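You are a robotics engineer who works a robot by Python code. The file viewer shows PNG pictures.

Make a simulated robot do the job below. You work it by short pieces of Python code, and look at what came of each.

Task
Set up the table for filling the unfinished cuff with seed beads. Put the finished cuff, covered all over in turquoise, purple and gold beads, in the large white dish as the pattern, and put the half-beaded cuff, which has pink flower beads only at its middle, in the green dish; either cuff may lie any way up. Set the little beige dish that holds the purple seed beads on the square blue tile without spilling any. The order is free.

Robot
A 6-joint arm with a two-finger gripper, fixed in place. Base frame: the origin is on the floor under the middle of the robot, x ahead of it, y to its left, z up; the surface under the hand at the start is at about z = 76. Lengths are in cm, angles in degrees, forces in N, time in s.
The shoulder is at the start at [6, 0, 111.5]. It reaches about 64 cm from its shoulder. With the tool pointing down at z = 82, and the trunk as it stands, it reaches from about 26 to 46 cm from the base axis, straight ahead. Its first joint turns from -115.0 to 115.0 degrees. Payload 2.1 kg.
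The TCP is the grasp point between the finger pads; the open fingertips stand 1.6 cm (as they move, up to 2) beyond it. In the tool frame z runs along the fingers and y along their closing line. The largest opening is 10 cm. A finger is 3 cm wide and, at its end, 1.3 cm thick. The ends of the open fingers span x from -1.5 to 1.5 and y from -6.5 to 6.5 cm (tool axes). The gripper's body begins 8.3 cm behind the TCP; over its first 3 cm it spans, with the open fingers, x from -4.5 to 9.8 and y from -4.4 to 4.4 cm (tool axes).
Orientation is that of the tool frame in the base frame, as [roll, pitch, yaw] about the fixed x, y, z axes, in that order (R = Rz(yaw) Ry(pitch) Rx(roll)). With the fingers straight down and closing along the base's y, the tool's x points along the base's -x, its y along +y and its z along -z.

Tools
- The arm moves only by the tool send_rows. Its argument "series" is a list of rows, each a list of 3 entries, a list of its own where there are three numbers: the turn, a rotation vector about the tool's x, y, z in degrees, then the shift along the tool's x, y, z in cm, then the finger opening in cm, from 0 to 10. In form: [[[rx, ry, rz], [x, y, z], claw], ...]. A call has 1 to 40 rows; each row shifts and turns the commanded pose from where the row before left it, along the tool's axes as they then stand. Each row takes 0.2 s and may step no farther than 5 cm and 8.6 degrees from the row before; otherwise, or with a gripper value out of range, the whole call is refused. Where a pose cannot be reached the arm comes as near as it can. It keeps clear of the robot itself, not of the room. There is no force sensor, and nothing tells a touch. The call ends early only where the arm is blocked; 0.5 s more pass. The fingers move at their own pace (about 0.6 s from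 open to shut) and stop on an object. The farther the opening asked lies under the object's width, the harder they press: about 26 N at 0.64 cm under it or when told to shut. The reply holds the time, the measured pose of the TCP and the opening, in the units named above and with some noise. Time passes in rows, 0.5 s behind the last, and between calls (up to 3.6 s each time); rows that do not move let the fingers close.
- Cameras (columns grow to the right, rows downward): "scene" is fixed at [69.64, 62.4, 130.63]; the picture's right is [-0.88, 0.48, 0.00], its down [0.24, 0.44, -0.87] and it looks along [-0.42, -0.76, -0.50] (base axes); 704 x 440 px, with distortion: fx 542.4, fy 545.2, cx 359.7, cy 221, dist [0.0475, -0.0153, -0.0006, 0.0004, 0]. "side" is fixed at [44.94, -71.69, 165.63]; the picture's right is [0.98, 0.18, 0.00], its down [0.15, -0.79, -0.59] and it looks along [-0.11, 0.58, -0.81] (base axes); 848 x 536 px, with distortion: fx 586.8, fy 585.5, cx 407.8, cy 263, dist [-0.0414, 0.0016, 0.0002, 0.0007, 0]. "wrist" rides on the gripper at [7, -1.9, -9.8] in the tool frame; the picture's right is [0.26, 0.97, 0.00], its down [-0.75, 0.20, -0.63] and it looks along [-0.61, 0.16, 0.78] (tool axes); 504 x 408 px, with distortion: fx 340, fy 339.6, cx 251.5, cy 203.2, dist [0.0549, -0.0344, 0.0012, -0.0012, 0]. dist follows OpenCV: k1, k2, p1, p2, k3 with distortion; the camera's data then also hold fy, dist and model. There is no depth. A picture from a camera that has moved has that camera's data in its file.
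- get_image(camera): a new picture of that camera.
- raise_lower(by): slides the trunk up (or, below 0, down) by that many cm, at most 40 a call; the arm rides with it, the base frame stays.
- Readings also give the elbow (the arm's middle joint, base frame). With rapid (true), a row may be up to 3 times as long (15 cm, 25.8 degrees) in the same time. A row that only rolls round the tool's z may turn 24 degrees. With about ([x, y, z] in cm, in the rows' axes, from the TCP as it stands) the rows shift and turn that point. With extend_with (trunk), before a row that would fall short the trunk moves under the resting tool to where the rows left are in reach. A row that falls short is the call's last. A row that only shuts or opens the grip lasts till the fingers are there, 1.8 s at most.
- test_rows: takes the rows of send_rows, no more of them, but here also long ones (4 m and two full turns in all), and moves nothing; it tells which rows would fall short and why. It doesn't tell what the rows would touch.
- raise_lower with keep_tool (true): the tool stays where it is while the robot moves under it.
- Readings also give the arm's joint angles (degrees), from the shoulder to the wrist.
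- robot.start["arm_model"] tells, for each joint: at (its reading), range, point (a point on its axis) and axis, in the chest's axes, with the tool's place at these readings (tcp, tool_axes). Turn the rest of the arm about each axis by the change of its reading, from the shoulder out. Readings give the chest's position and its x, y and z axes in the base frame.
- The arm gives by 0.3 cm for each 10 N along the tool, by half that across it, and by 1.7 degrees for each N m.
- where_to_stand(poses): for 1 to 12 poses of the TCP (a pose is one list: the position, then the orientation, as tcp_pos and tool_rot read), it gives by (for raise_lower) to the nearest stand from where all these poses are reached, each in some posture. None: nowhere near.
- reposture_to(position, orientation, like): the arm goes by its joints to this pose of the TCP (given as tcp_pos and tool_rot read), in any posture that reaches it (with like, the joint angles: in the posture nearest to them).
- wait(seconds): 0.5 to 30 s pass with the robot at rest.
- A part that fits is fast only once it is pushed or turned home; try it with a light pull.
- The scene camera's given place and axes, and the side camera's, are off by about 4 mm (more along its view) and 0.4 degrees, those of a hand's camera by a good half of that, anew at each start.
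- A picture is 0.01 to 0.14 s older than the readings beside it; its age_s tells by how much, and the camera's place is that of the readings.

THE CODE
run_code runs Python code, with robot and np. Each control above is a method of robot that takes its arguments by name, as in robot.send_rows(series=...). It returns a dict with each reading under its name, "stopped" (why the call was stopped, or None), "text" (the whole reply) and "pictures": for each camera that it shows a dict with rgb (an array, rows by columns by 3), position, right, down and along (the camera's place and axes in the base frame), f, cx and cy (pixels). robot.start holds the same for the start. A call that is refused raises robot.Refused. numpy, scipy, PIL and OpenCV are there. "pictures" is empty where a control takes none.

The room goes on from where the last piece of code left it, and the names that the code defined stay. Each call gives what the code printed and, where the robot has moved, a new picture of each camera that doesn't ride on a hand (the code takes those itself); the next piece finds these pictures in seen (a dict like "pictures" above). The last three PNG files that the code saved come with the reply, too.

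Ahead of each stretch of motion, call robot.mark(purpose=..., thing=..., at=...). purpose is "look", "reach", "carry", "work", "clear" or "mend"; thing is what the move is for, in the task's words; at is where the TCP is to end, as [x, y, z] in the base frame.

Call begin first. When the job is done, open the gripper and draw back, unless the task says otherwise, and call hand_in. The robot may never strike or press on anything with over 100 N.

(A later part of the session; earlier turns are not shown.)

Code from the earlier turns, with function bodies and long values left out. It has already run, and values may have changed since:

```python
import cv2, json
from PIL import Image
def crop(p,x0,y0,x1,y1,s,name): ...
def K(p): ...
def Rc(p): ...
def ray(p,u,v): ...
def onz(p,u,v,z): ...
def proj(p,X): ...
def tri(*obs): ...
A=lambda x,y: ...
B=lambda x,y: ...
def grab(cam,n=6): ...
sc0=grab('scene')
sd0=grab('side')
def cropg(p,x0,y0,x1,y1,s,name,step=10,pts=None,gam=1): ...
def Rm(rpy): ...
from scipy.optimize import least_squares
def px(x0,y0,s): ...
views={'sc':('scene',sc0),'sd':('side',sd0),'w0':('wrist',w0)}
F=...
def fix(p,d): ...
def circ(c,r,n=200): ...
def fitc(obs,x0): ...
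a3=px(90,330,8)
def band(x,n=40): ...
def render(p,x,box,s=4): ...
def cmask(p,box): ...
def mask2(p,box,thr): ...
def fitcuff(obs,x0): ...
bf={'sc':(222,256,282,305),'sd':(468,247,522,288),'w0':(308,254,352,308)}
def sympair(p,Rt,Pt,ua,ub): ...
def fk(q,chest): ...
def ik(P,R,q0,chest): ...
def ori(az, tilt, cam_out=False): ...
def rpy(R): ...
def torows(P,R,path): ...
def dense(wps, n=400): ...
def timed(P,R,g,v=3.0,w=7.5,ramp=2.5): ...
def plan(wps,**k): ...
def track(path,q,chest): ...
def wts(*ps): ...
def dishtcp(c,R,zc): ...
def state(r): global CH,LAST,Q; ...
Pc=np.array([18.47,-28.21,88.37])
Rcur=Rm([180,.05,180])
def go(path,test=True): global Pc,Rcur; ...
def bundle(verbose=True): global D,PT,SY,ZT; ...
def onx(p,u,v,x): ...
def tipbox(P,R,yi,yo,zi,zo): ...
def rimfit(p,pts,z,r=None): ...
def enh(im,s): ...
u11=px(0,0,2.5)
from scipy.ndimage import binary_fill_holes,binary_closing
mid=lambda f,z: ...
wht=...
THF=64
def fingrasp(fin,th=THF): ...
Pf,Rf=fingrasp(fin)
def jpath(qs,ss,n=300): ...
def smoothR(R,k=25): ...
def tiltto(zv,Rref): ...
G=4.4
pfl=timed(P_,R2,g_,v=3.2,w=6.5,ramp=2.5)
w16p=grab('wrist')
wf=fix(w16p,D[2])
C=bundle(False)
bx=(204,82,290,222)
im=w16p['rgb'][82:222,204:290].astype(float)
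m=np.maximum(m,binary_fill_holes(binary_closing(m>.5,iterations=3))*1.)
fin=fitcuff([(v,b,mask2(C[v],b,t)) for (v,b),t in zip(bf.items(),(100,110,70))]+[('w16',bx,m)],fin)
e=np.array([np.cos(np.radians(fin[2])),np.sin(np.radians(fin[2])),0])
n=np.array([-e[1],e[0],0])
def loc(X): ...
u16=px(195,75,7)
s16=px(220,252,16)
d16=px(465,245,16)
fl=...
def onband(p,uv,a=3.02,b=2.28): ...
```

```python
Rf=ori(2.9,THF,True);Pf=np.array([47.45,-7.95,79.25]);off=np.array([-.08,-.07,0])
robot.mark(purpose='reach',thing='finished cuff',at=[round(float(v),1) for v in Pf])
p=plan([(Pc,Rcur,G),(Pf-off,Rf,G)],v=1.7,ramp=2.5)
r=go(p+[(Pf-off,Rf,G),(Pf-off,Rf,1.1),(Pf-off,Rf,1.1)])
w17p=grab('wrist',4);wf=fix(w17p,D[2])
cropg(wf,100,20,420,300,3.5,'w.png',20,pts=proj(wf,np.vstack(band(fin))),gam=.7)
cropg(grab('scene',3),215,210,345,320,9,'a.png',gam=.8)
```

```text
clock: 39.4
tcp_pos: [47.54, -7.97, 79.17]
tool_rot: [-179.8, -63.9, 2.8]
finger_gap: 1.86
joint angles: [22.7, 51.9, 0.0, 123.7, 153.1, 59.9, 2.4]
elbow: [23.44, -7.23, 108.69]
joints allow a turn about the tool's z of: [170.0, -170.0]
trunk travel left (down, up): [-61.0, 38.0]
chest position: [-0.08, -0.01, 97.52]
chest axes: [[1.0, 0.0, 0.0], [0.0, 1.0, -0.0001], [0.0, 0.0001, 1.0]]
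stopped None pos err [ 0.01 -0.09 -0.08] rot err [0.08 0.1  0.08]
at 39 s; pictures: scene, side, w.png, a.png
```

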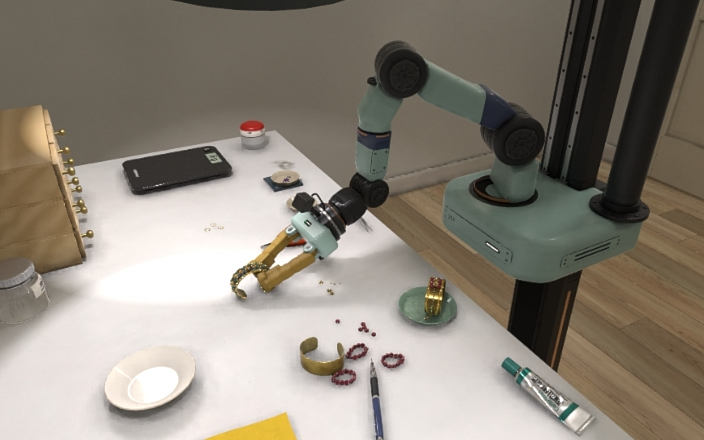

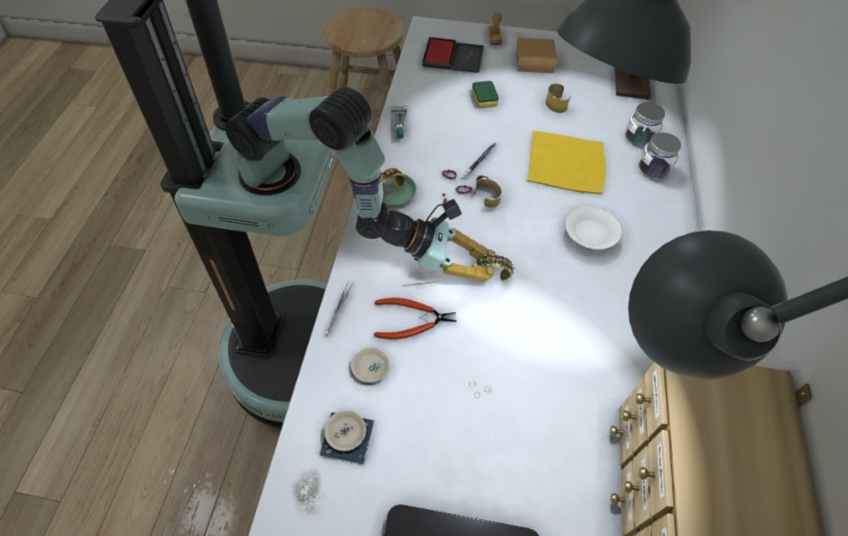

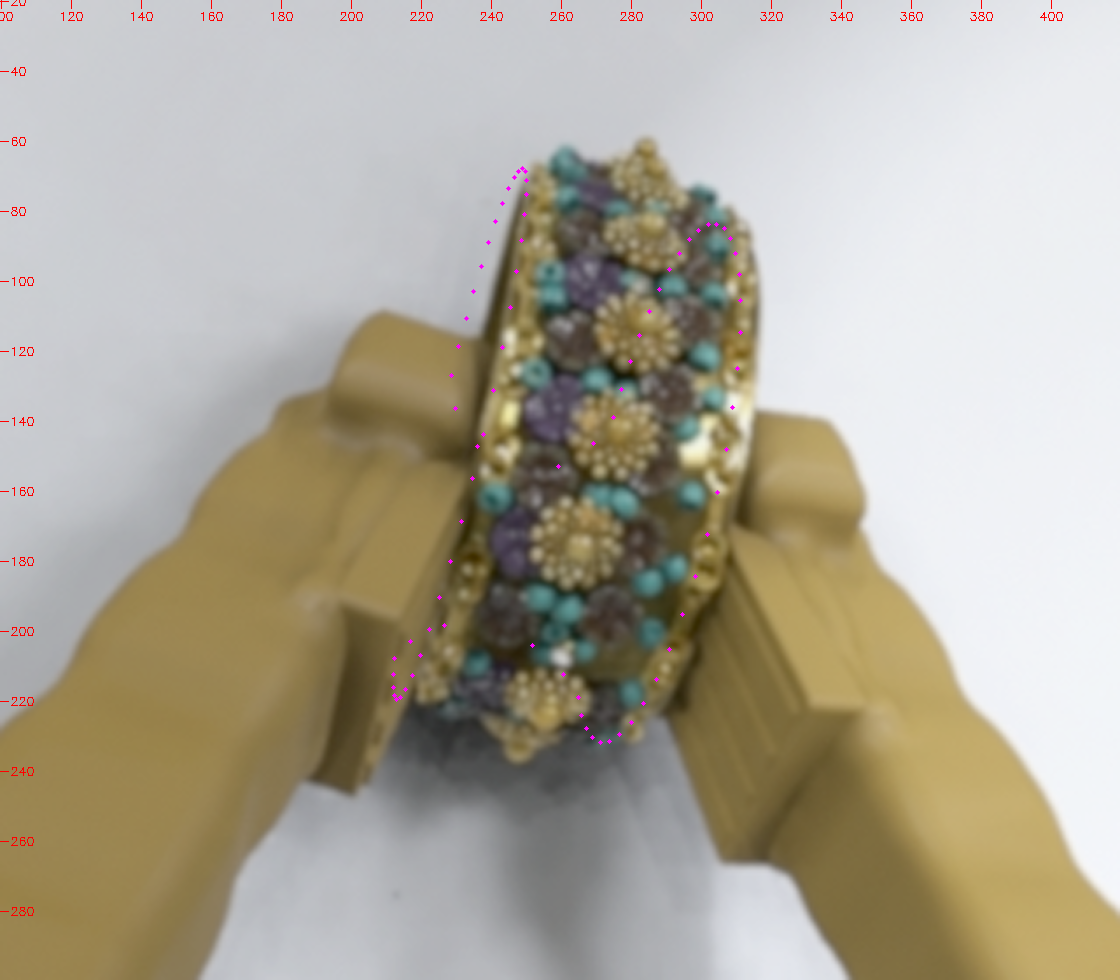

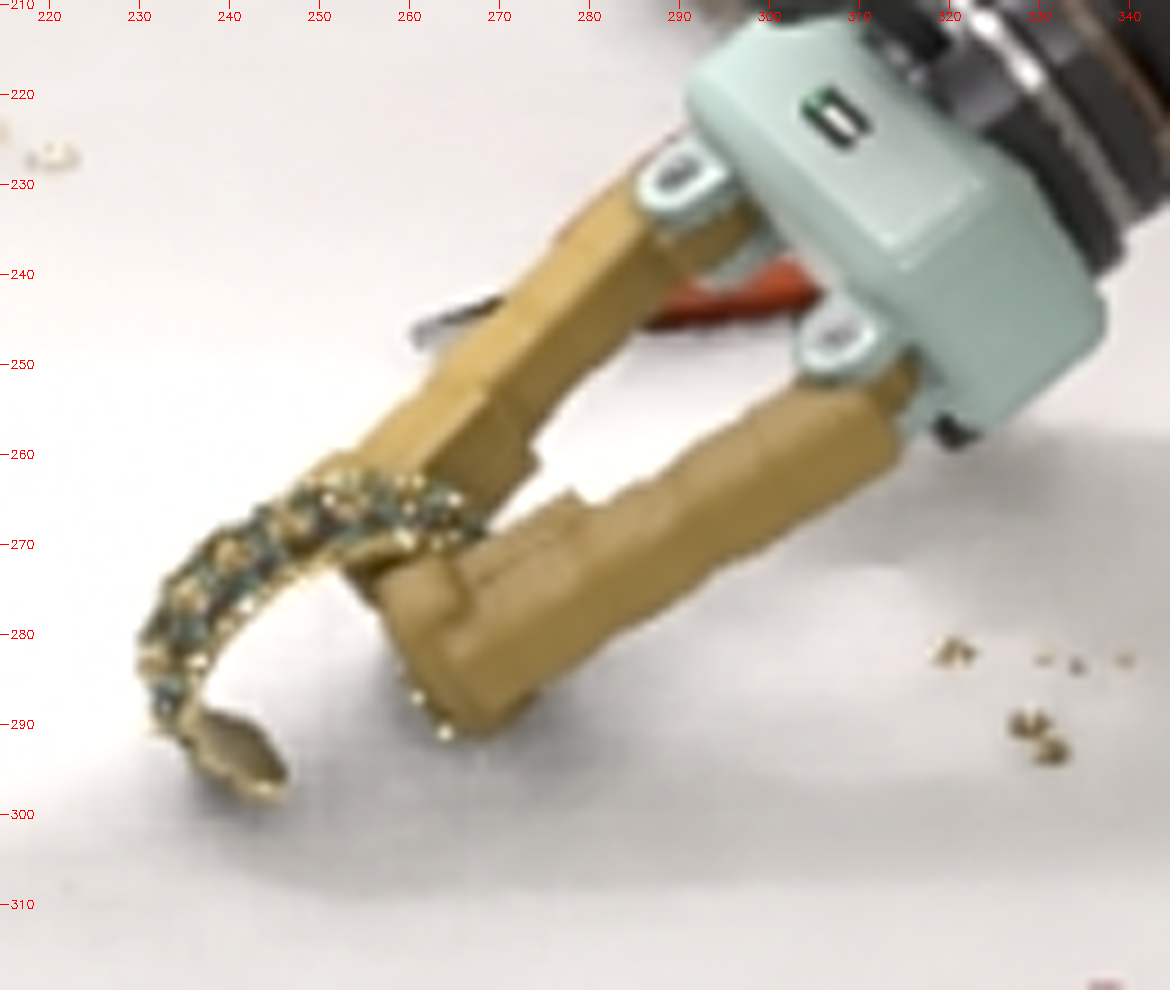

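```python
Pc_f=Pc.copy();Pm_f=np.array(LAST['tcp_pos'])
wht=fitc({'sc':[a3(*q) for q in[(118,465),(843,300),(600,122),(360,645),(300,205),(700,525)]],'sd':[B(*q)[1:] for q in[(766,228),(935,240),(845,168),(858,298)]]},[67,5,78,5])
AZ=17;Rw=ori(AZ,THF,True);ew=np.array([np.cos(np.radians(AZ)),np.sin(np.radians(AZ)),0])
Pw=np.r_[wht[:2],Pc[2]+.8]-2.4*ew
robot.mark(purpose='carry',thing='finished cuff',at=[round(float(v),1) for v in Pw])
mid=lambda f,z:np.r_[(Pc+(Pw-Pc)*f)[:2],z]
wps=[(Pc,Rcur,1.1),(mid(.02,81.6),Rcur,1.1),(mid(.45,84.2),ori(12,THF,True),1.1),(mid(.9,83.6),ori(16.5,THF,True),1.1),(Pw+[0,0,1.3],Rw,1.1)]
p=plan(wps,v=2.6,ramp=3)
print(track(p,Q,CH))
r=go(p)
w18p=grab('wrist');wf=fix(w18p,D[2])
cropg(wf,0,0,504,408,2.5,'w.png',20,pts=proj(wf,circ(wht[:3],wht[3],60)),gam=1.3)
sc18=grab('scene',4);sd18=grab('side',4)
cropg(sc18,90,290,250,430,7,'a.png',gam=1.2)
cropg(sd18,530,170,640,270,10,'b.png',gam=1.2)
```

```text
[67.88  5.18 78.39  5.44] 0.16
[[ 47.54  -7.87  79.68   1.1   22.05  50.42 124.29 153.82  59.23   2.6    0.    24.98]
 [ 47.71  -7.76  80.94   1.1   21.64  47.16 125.21 153.61  57.12   3.76   0.    24.71]
 [ 48.82  -7.    82.44   1.1   20.61  44.21 122.97 150.67  52.61   6.95   0.    25.37]
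 [ 50.8   -5.64  83.29   1.1   17.87  44.06 117.59 148.9   47.77  10.43   0.    26.94]
 [ 52.85  -4.24  83.85   1.1   15.1   45.16 111.36 147.28  43.26  13.86   0.    28.68]
 [ 54.93  -2.81  84.17   1.1   12.65  47.36 104.16 144.69  38.99  17.86   0.    30.58]
 [ 57.04  -1.37  84.18   1.1   10.18  50.62  96.18 142.31  34.91  21.87   0.    32.55]
 [ 59.14   0.07  84.1    1.1    7.74  54.49  87.42 139.66  30.58  26.38   0.    34.53]
 [ 61.24   1.5   83.96   1.1    5.58  59.18  77.22 134.53  26.04  33.17   0.    36.58]
 [ 63.33   2.94  83.7    1.1    3.78  65.23  64.59 123.79  21.58  45.26   0.    38.72]
 [ 64.87   3.99  82.79   1.1    2.43  72.19  52.18 111.69  18.52  58.58   0.    40.37]
 [ 65.45   4.39  81.74   1.1    1.92  76.93  45.09 105.29  17.52  65.5    0.    41.1 ]
 [ 65.58   4.48  81.35   1.1    1.82  78.48  42.92 103.41  17.34  67.49   0.    41.29]]
clock: 42.6
tcp_pos: [65.57, 4.5, 81.42]
tool_rot: [-179.8, -64.4, 17.0]
finger_gap: 1.86
joint angles: [1.8, 78.1, 0.0, 44.2, 107.2, 17.8, 63.6]
elbow: [28.03, -0.61, 99.19]
joints allow a turn about the tool's z of: [110.0, -240.0]
trunk travel left (down, up): [-61.0, 38.0]
chest position: [-0.07, -0.01, 97.52]
chest axes: [[1.0, 0.0, -0.0001], [0.0, 1.0, -0.0002], [0.0001, 0.0002, 1.0]]
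stopped None pos err [-0.01  0.02  0.07] rot err [ 0.2  -0.36  0.18]
at 43 s; pictures: scene, side, w.png, a.png, b.png
```

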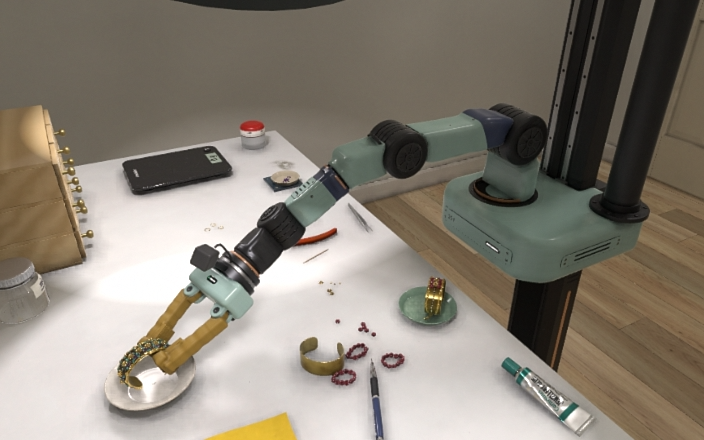

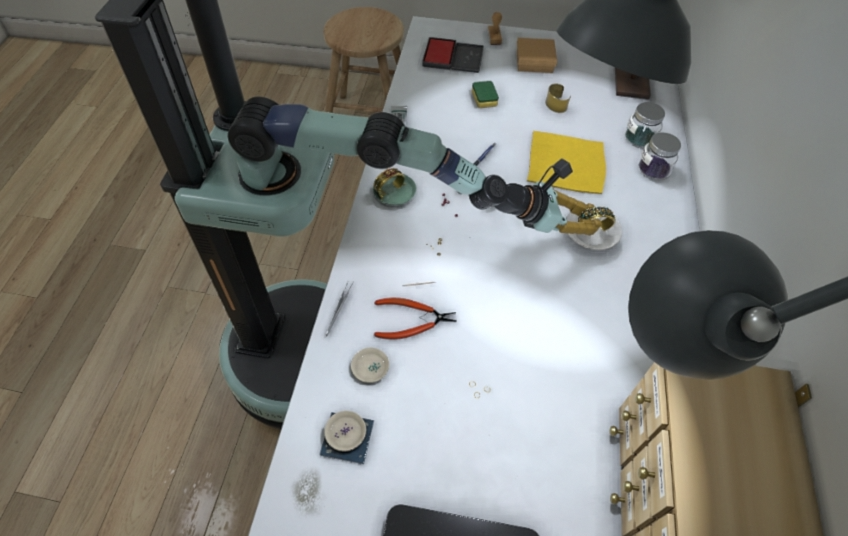

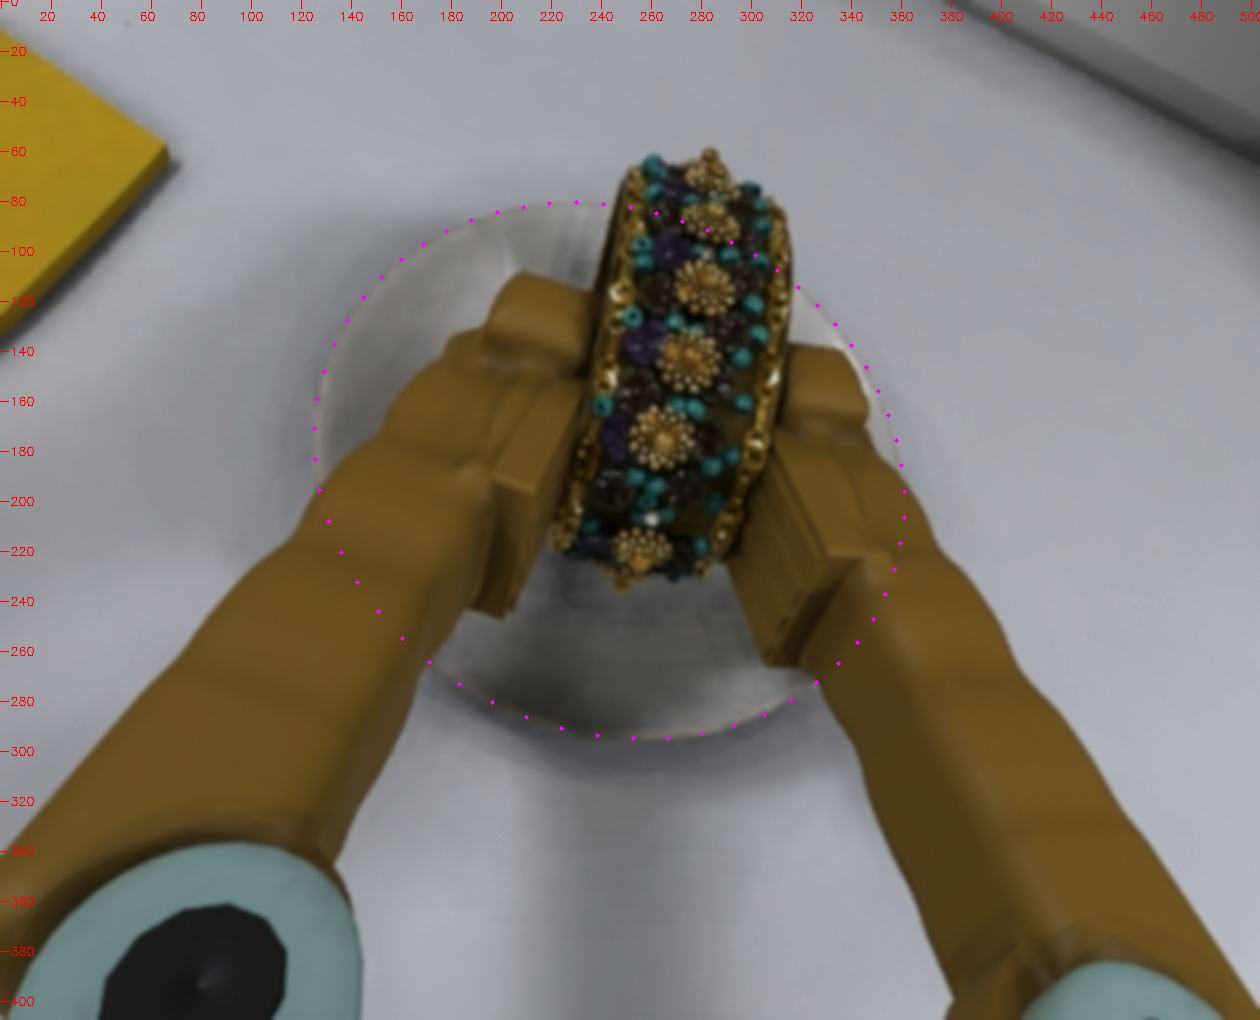

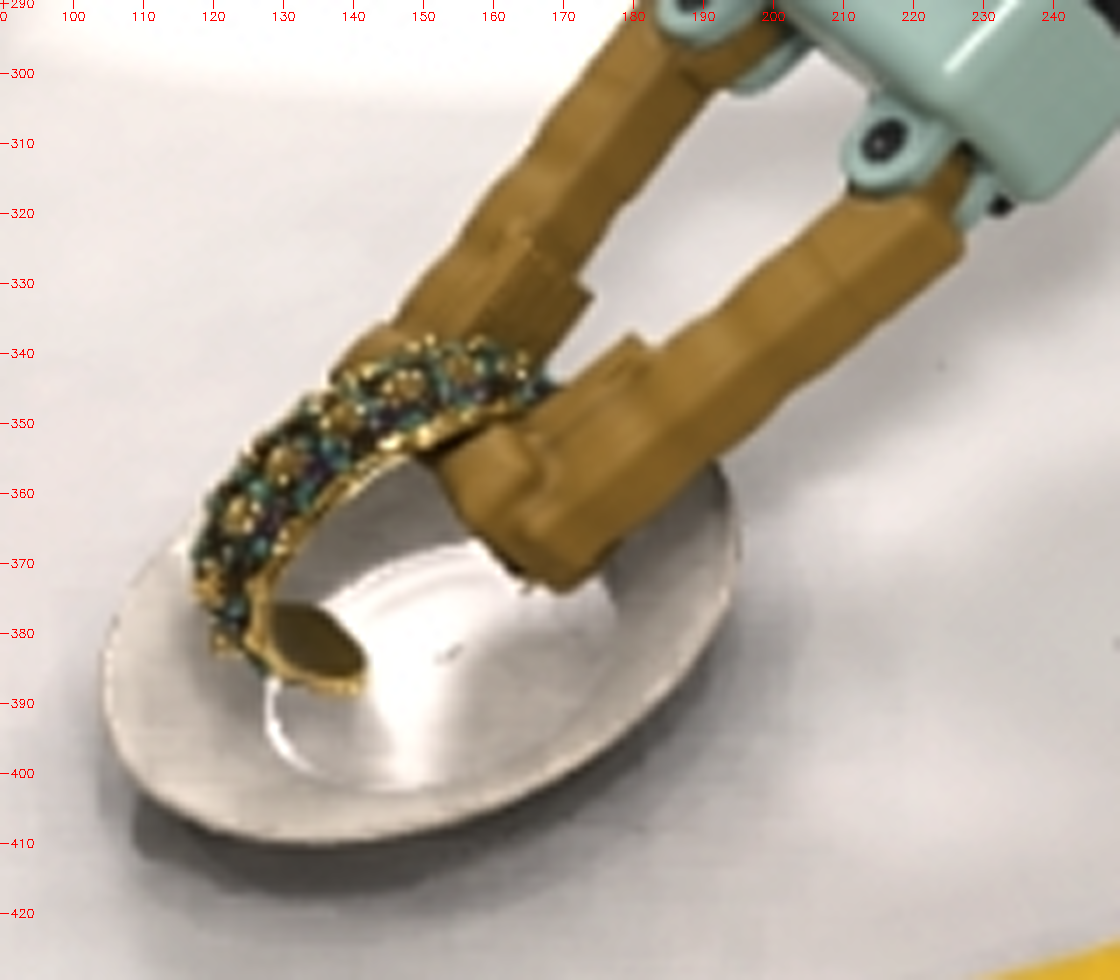

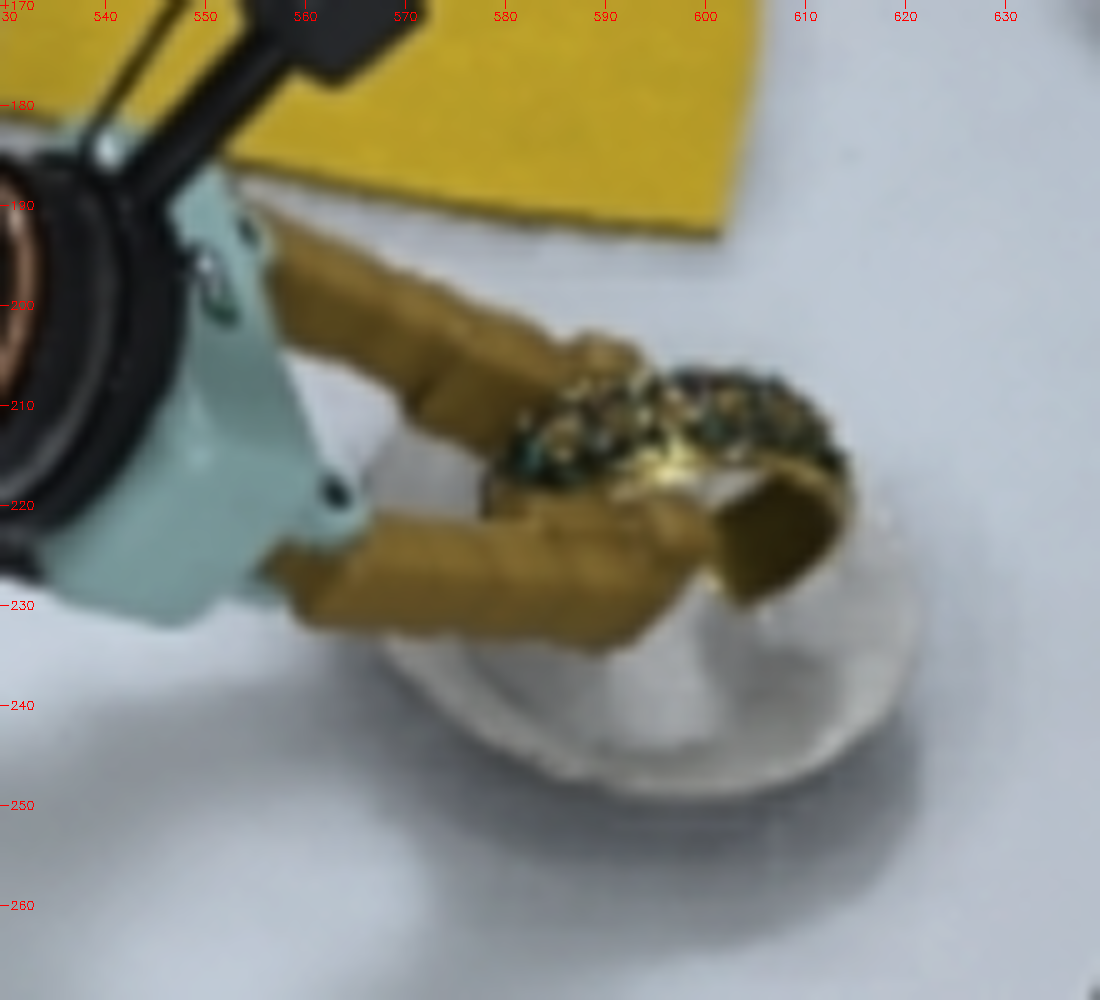

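```python
def edgepts(p,box,thr):
    x0,y0,x1,y1=box;g=p['rgb'][y0:y1,x0:x1,2].astype(np.float32)
    g=cv2.resize(g,None,fx=8,fy=8,interpolation=cv2.INTER_CUBIC)
    cs,_=cv2.findContours((g>thr).astype(np.uint8),cv2.RETR_EXTERNAL,cv2.CHAIN_APPROX_NONE)
    c=max(cs,key=cv2.contourArea)[:,0];return (c+.5)/8-.5+[x0,y0]
print(sc0['rgb'][360:372,160,2],sc0['rgb'][398:408,145,2])
pts=edgepts(sc0,(124,362,182,405),243)[::15]
def ff(x):
    X=np.array([onz(C['sc'],*q,x[0]) for q in pts]);return np.hypot(*(X[:,:2]-wht[:2]).T)-x[1]
s=least_squares(ff,[76.8,3],loss='soft_l1',f_scale=.05);print('floor z,r',s.x,np.abs(s.fun).mean())
# far foot of the cuff and its height, at the pick and now
f17=px(215,210,9);f18=px(90,290,7);g18=px(530,170,10)
print('foot now',tri((C['sc'],*f18(352,692)),(C['sd'],*g18(712,560))))
print('rim',wht,'ZT',ZT,'grip z',Pm_f)
cropg(C['sc'],90,330,210,430,8,'a.png',pts=proj(C['sc'],np.vstack([circ([*wht[:2],s.x[0]],s.x[1],50),circ(wht[:3],wht[3],50)])),gam=2.5)
cropg(C['sd'],555,195,635,265,12,'b.png',pts=proj(C['sd'],np.vstack([circ([*wht[:2],s.x[0]],s.x[1],16),circ(wht[:3],wht[3],30)])),gam=4)
```

```text
[207 206 207 205 204 205 220 254 254 255 255 255] [254 253 252 251 251 227 227 234 238 226]
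floor z,r [76.82  2.95] 0.1743766924750491
foot now (array([69.46,  6.25, 77.83]), [0.07783616496698445, 0.07783616496700031])
rim [67.88  5.18 78.39  5.44] ZT 75.91495482283858 grip z [47.54 -7.97 79.17]
at 43 s; pictures: a.png, b.png
```

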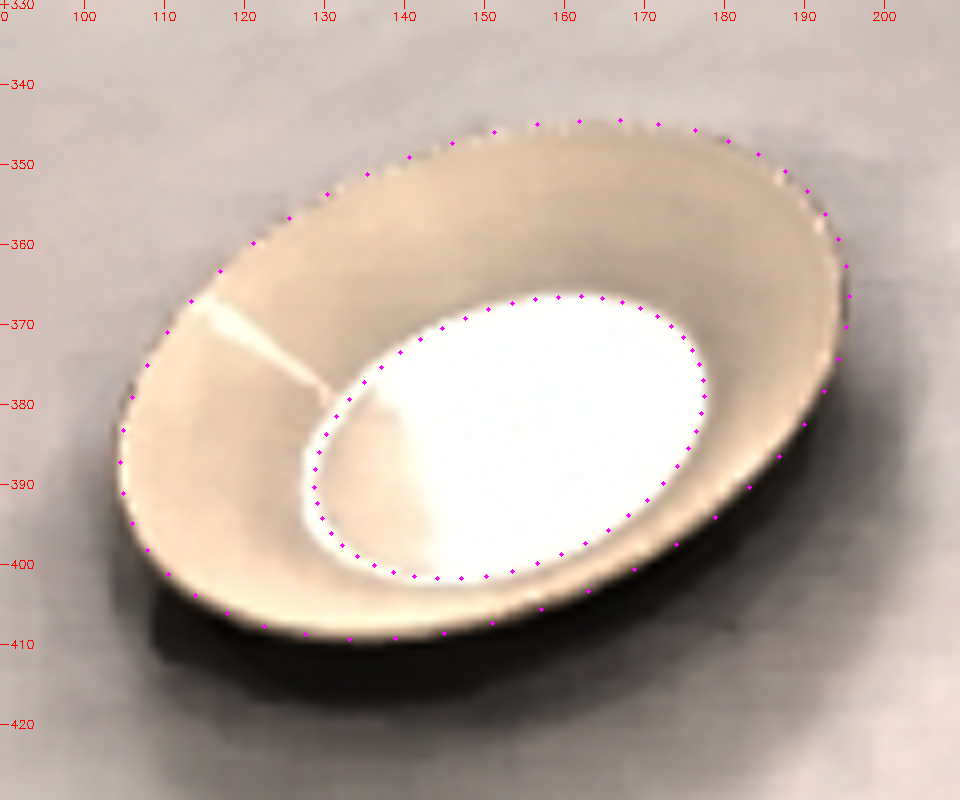

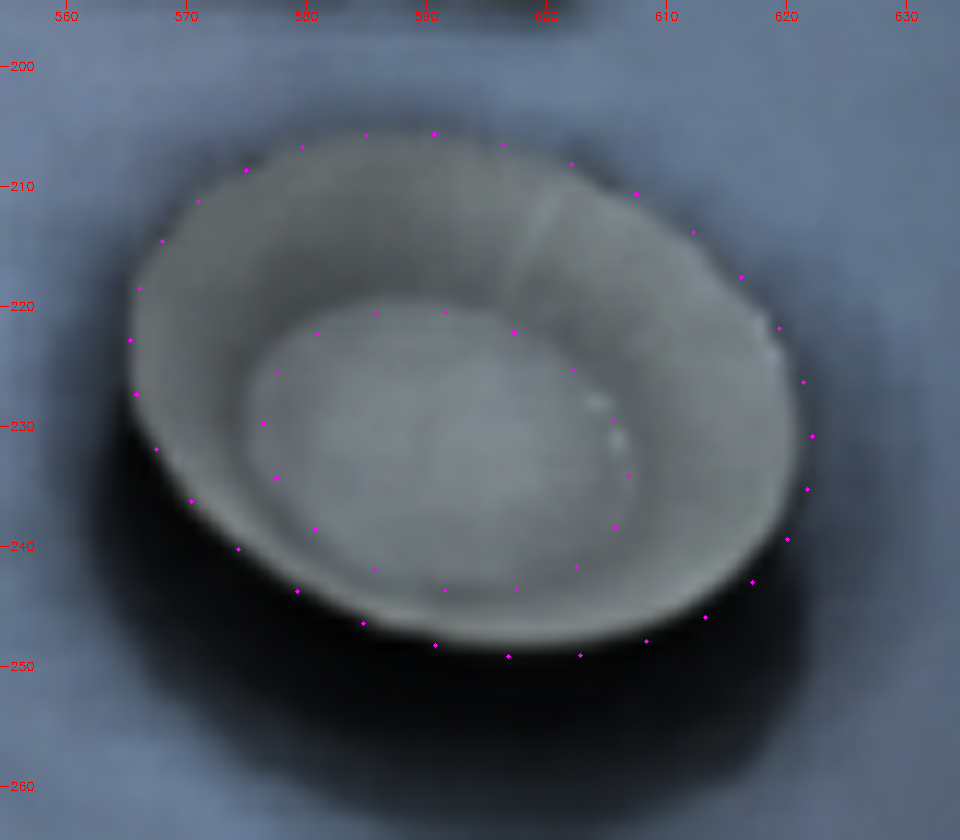

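```python
Pw2=np.r_[Pc[:2],79.9]
robot.mark(purpose='carry',thing='finished cuff',at=[round(float(v),1) for v in Pw2])
r=go(plan([(Pc,Rcur,1.1),(Pw2,Rcur,1.1)],v=.5,ramp=2.5))
w19p=grab('wrist');wf=fix(w19p,D[2])
im=np.hstack([cv2.resize(p['rgb'][45:260,205:335],None,fx=3.3,fy=3.3,interpolation=cv2.INTER_CUBIC) for p in(w17p,w18p,w19p)])
Image.fromarray(im).save('w.png')
sc19=grab('scene',4);sd19=grab('side',4)
cropg(sc19,100,325,205,420,11,'a.png',gam=1.2)
cropg(sd19,555,190,635,260,12,'b.png',gam=1.2)
def shift(a,b,box):
    x0,y0,x1,y1=box;f=lambda p:cv2.resize(p['rgb'].astype(np.float32).mean(-1),None,fx=5,fy=5,interpolation=cv2.INTER_CUBIC)
    A_,B_=f(a),f(b);t=A_[y0*5:y1*5,x0*5:x1*5];m=cv2.matchTemplate(B_[(y0-8)*5:(y1+8)*5,(x0-8)*5:(x1+8)*5],t,cv2.TM_CCOEFF_NORMED)
    _,v,_,l=cv2.minMaxLoc(m);return (np.array(l)/5-8,round(v,2))
for bx in[(262,75,305,125),(245,160,290,200),(238,205,280,228)]: print(shift(w17p,w18p,bx),shift(w18p,w19p,bx))
```

```text
clock: 44.3
tcp_pos: [65.56, 4.46, 79.99]
tool_rot: [-179.9, -63.9, 17.1]
finger_gap: 1.86
joint angles: [1.9, 81.7, 0.0, 40.3, 104.6, 17.5, 66.1]
elbow: [28.36, -0.75, 97.95]
joints allow a turn about the tool's z of: [110.0, -240.0]
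trunk travel left (down, up): [-61.0, 38.0]
chest position: [-0.12, -0.01, 97.52]
chest axes: [[1.0, 0.0, 0.0005], [0.0, 1.0, -0.0001], [-0.0005, 0.0001, 1.0]]
stopped None pos err [-0.02 -0.02  0.09] rot err [0.01 0.11 0.19]
(array([-0.2,  0.2]), 0.88) (array([0., 0.]), 1.0)
(array([0. , 0.2]), 0.92) (array([0., 0.]), 1.0)
(array([0., 0.]), 0.96) (array([0., 0.]), 0.96)
at 44 s; pictures: scene, side, w.png, a.png, b.png
```

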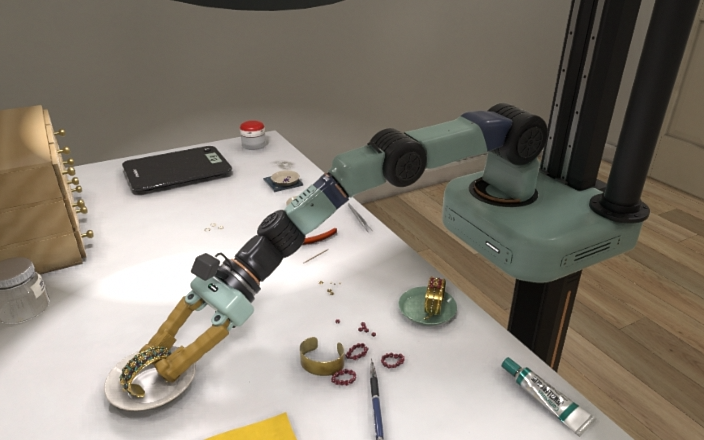

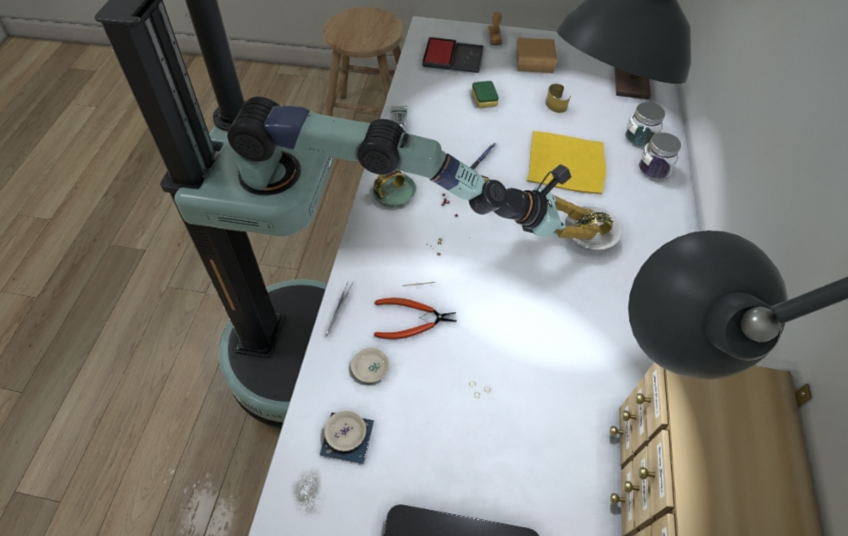

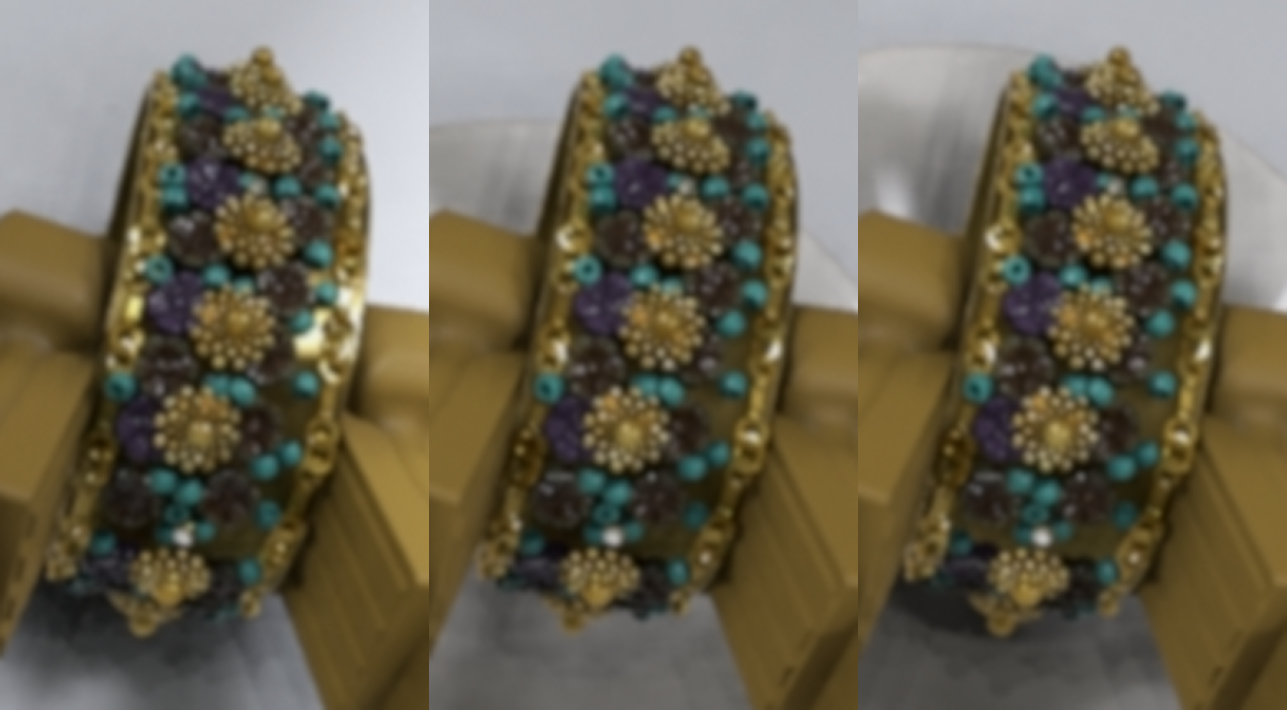

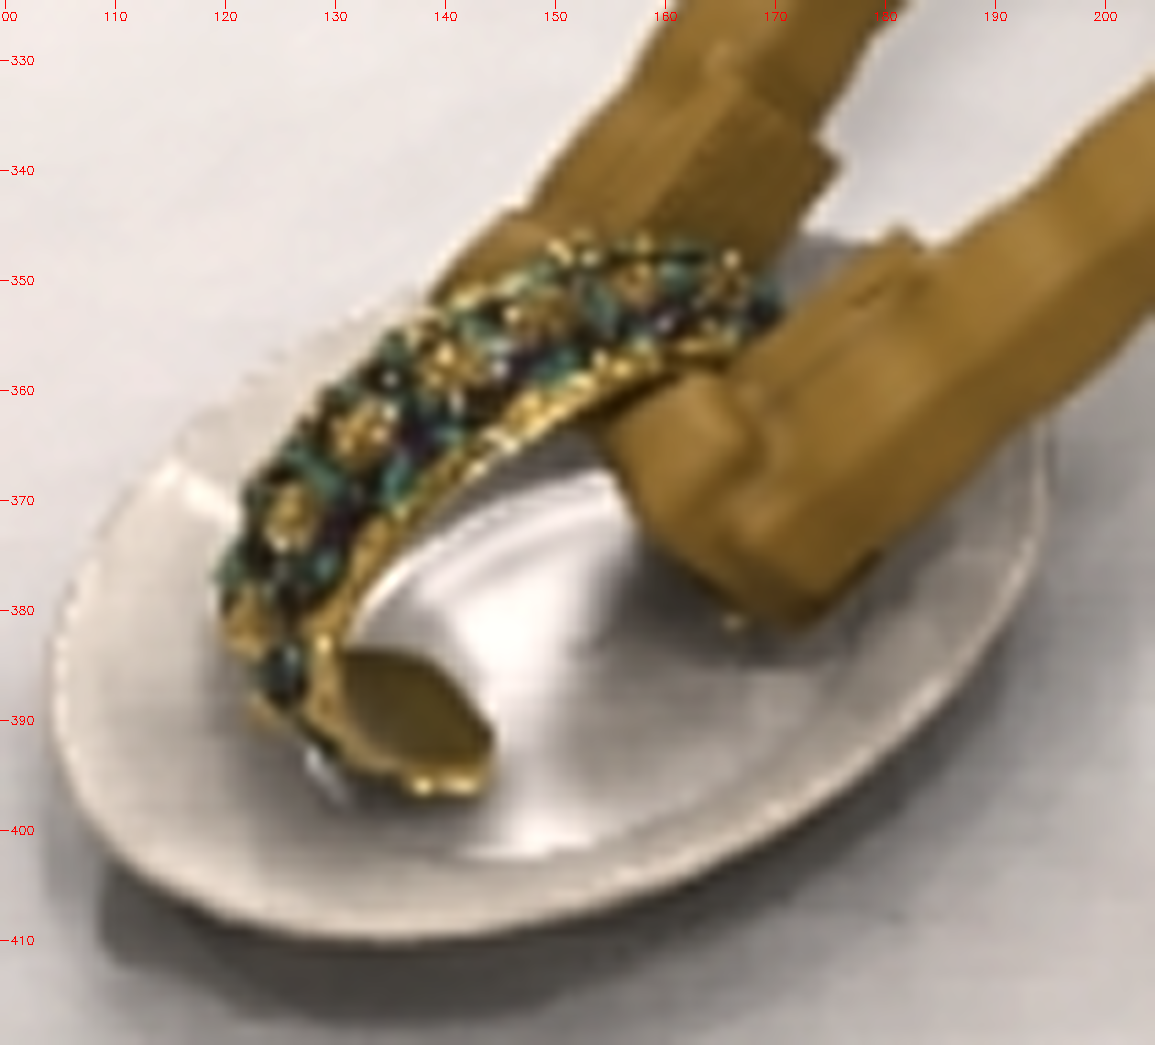

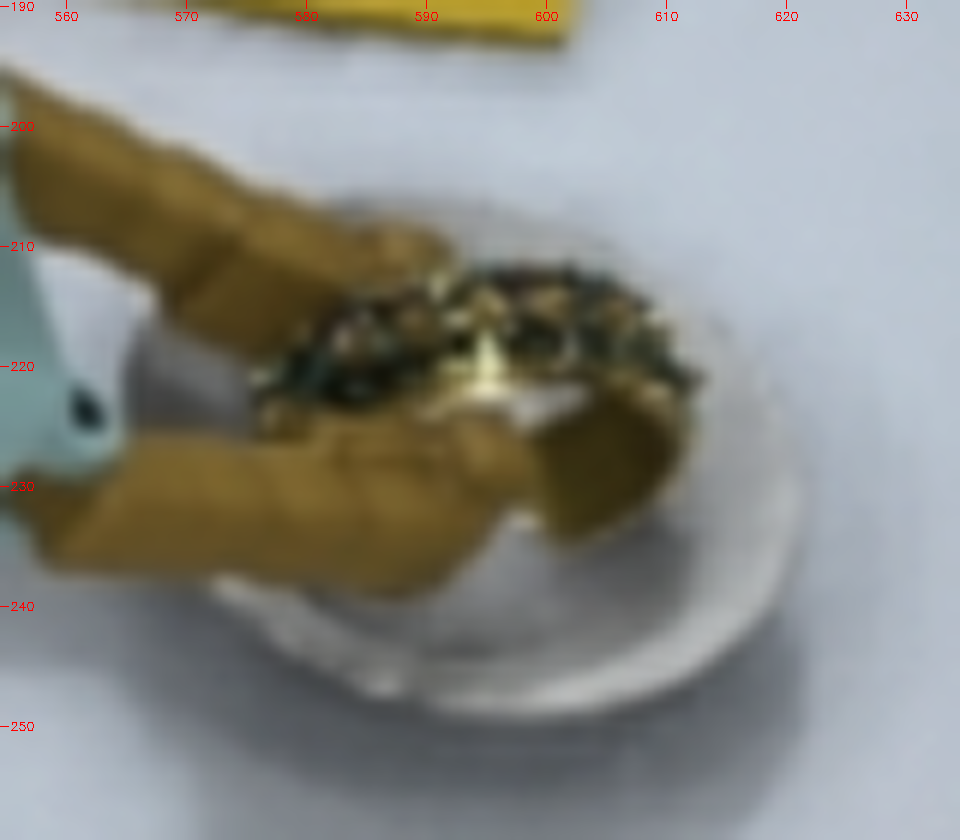

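```python
Pend=Pc-11*ew+[0,0,11]
robot.mark(purpose='clear',thing='finished cuff',at=[round(float(v),1) for v in Pend])
r=go([(Pc,Rcur,4.2)])
w20p=grab('wrist',4)
cropg(w20p,100,20,420,300,3.5,'w.png',20)
cropg(grab('scene',3),100,325,205,420,10,'a.png',gam=1.2)
```

```text
clock: 45.1
tcp_pos: [65.63, 4.5, 79.87]
tool_rot: [-179.9, -63.9, 17.1]
finger_gap: 4.14
joint angles: [1.9, 81.7, 0.0, 40.5, 105.5, 17.6, 65.2]
elbow: [28.01, -0.66, 97.65]
joints allow a turn about the tool's z of: [110.0, -240.0]
trunk travel left (down, up): [-61.0, 38.0]
chest position: [-0.08, -0.01, 97.52]
chest axes: [[1.0, 0.0, 0.0001], [0.0, 1.0, -0.0001], [-0.0001, 0.0001, 1.0]]
stopped None pos err [ 0.05  0.02 -0.03] rot err [0.01 0.11 0.19]
at 45 s; pictures: scene, side, w.png, a.png
```

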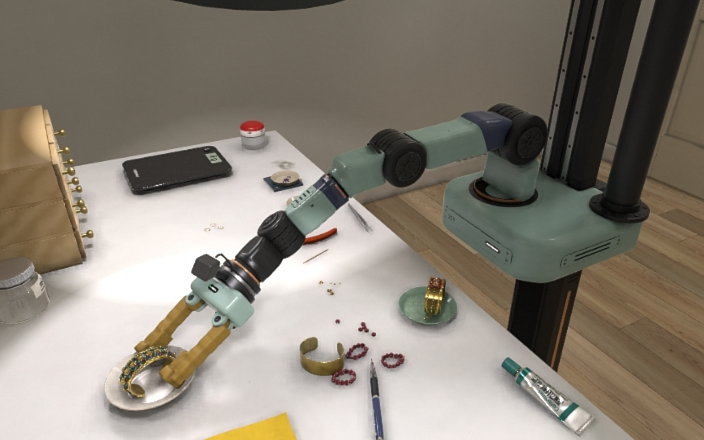

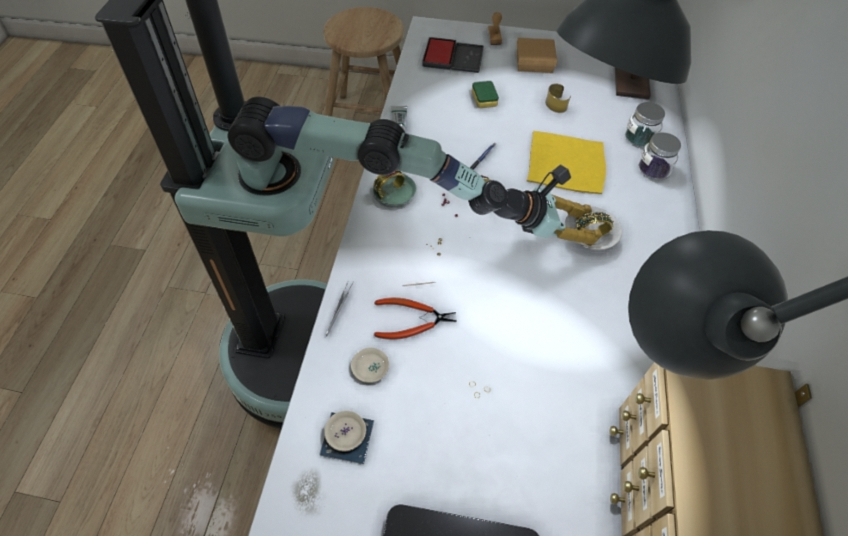

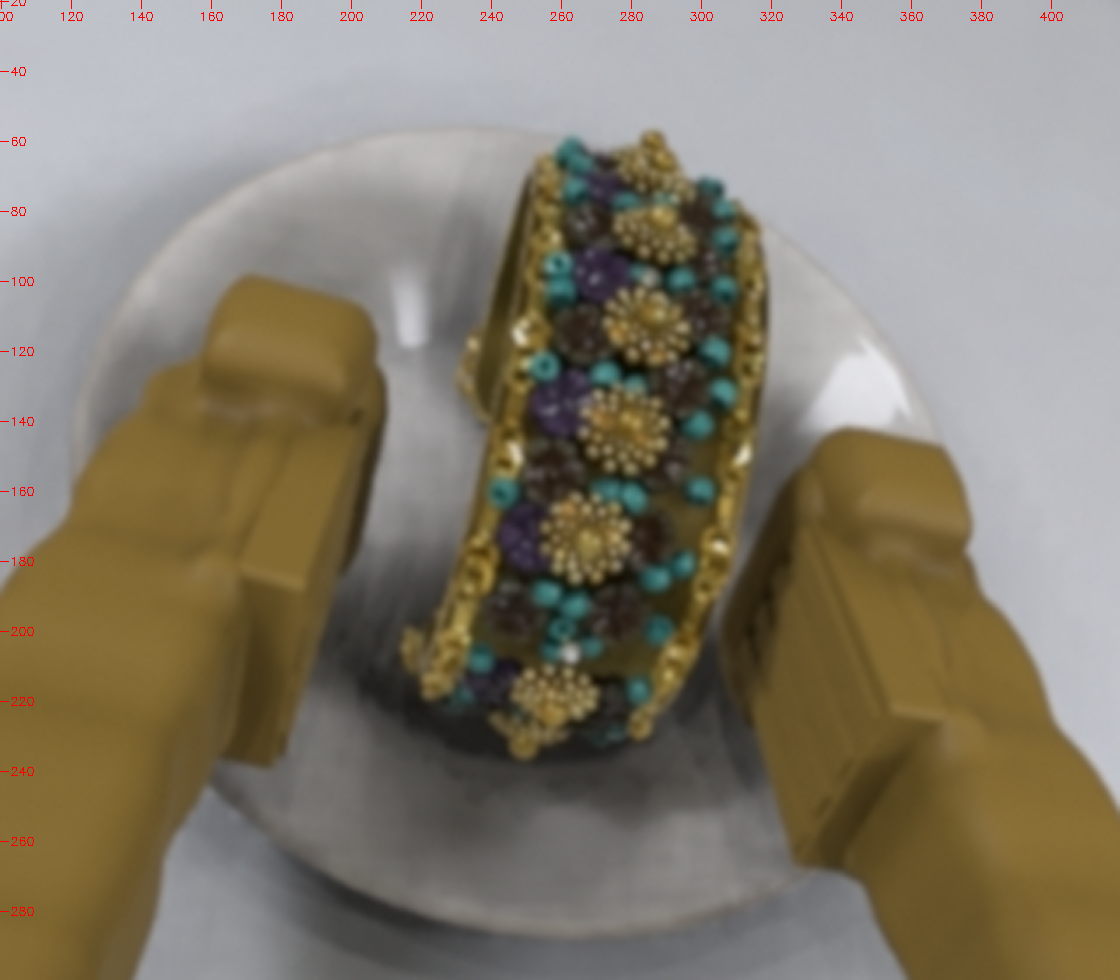

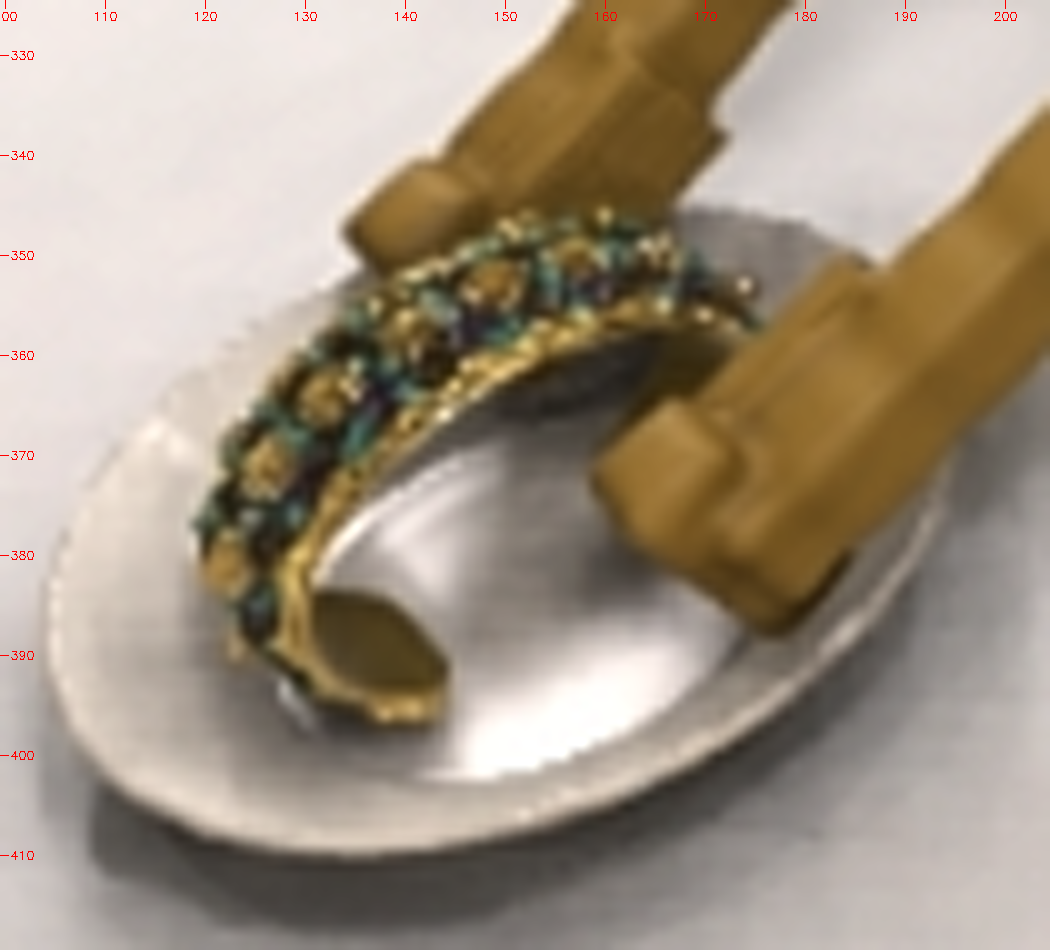

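```python
wps=[(Pc,Rcur,4.2),(Pc-1.6*ew+[0,0,2.4],Rcur,4.2),(Pend,Rcur,4.2)]
p=plan(wps,v=3,ramp=2.5)
p=[(a,b,(10 if a[2]>83 else 4.2)) for a,b,g in p]
print(track(p,Q,CH))
r=go(p)
scE=grab('scene',5);sdE=grab('side',5)
Image.fromarray(np.hstack([cv2.resize(q['rgb'][130:500,290:640],None,fx=2,fy=2,interpolation=cv2.INTER_CUBIC) for q in(sd0,sdE)])).save('b.png')
cropg(scE,90,150,480,430,3.2,'a.png',0)
d=np.abs(sdE['rgb'].astype(int)-sd0['rgb']).max(-1);Image.fromarray(cv2.resize(np.clip(d*3,0,255).astype(np.uint8),None,fx=1.5,fy=1.5)).save('w.png')
```

```text
[[ 65.34   4.4   80.41   4.2    1.93  79.41  43.77 108.66  17.93  61.92   0.    41.22]
 [ 64.41   4.12  81.81   4.2    2.39  72.44  54.72 118.61  19.87  51.12   0.    40.07]
 [ 62.73   3.6   83.87  10.     3.27  63.37  68.1  126.46  22.77  42.11   0.    38.18]
 [ 60.77   3.    85.84  10.     4.4   55.06  79.74 130.37  25.49  36.98   0.    36.1 ]
 [ 58.72   2.38  87.72  10.     5.71  47.46  89.58 131.6   27.65  34.55   0.    34.06]
 [ 56.74   1.77  89.46  10.     7.14  40.61  97.64 131.06  29.17  33.96   0.    32.2 ]
 [ 55.48   1.39  90.54  10.     8.13  36.39 102.2  130.    29.89  34.32   0.    31.08]
 [ 55.06   1.26  90.9   10.     8.48  35.   103.63 129.53  30.09  34.56   0.    30.72]]
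clock: 47.2
tcp_pos: [55.07, 1.13, 90.83]
tool_rot: [179.8, -64.2, 17.2]
finger_gap: 9.99
joint angles: [8.6, 35.0, 0.0, 104.3, 130.7, 30.7, 33.2]
elbow: [20.69, -2.56, 114.07]
joints allow a turn about the tool's z of: [140.0, -200.0]
trunk travel left (down, up): [-61.0, 38.0]
chest position: [-0.07, -0.01, 97.52]
chest axes: [[1.0, 0.0, -0.0001], [0.0, 1.0, -0.0001], [0.0001, 0.0001, 1.0]]
stopped None pos err [ 0.01 -0.13 -0.07] rot err [-0.02 -0.22  0.02]
at 47 s; pictures: scene, side, b.png, a.png, w.png
```

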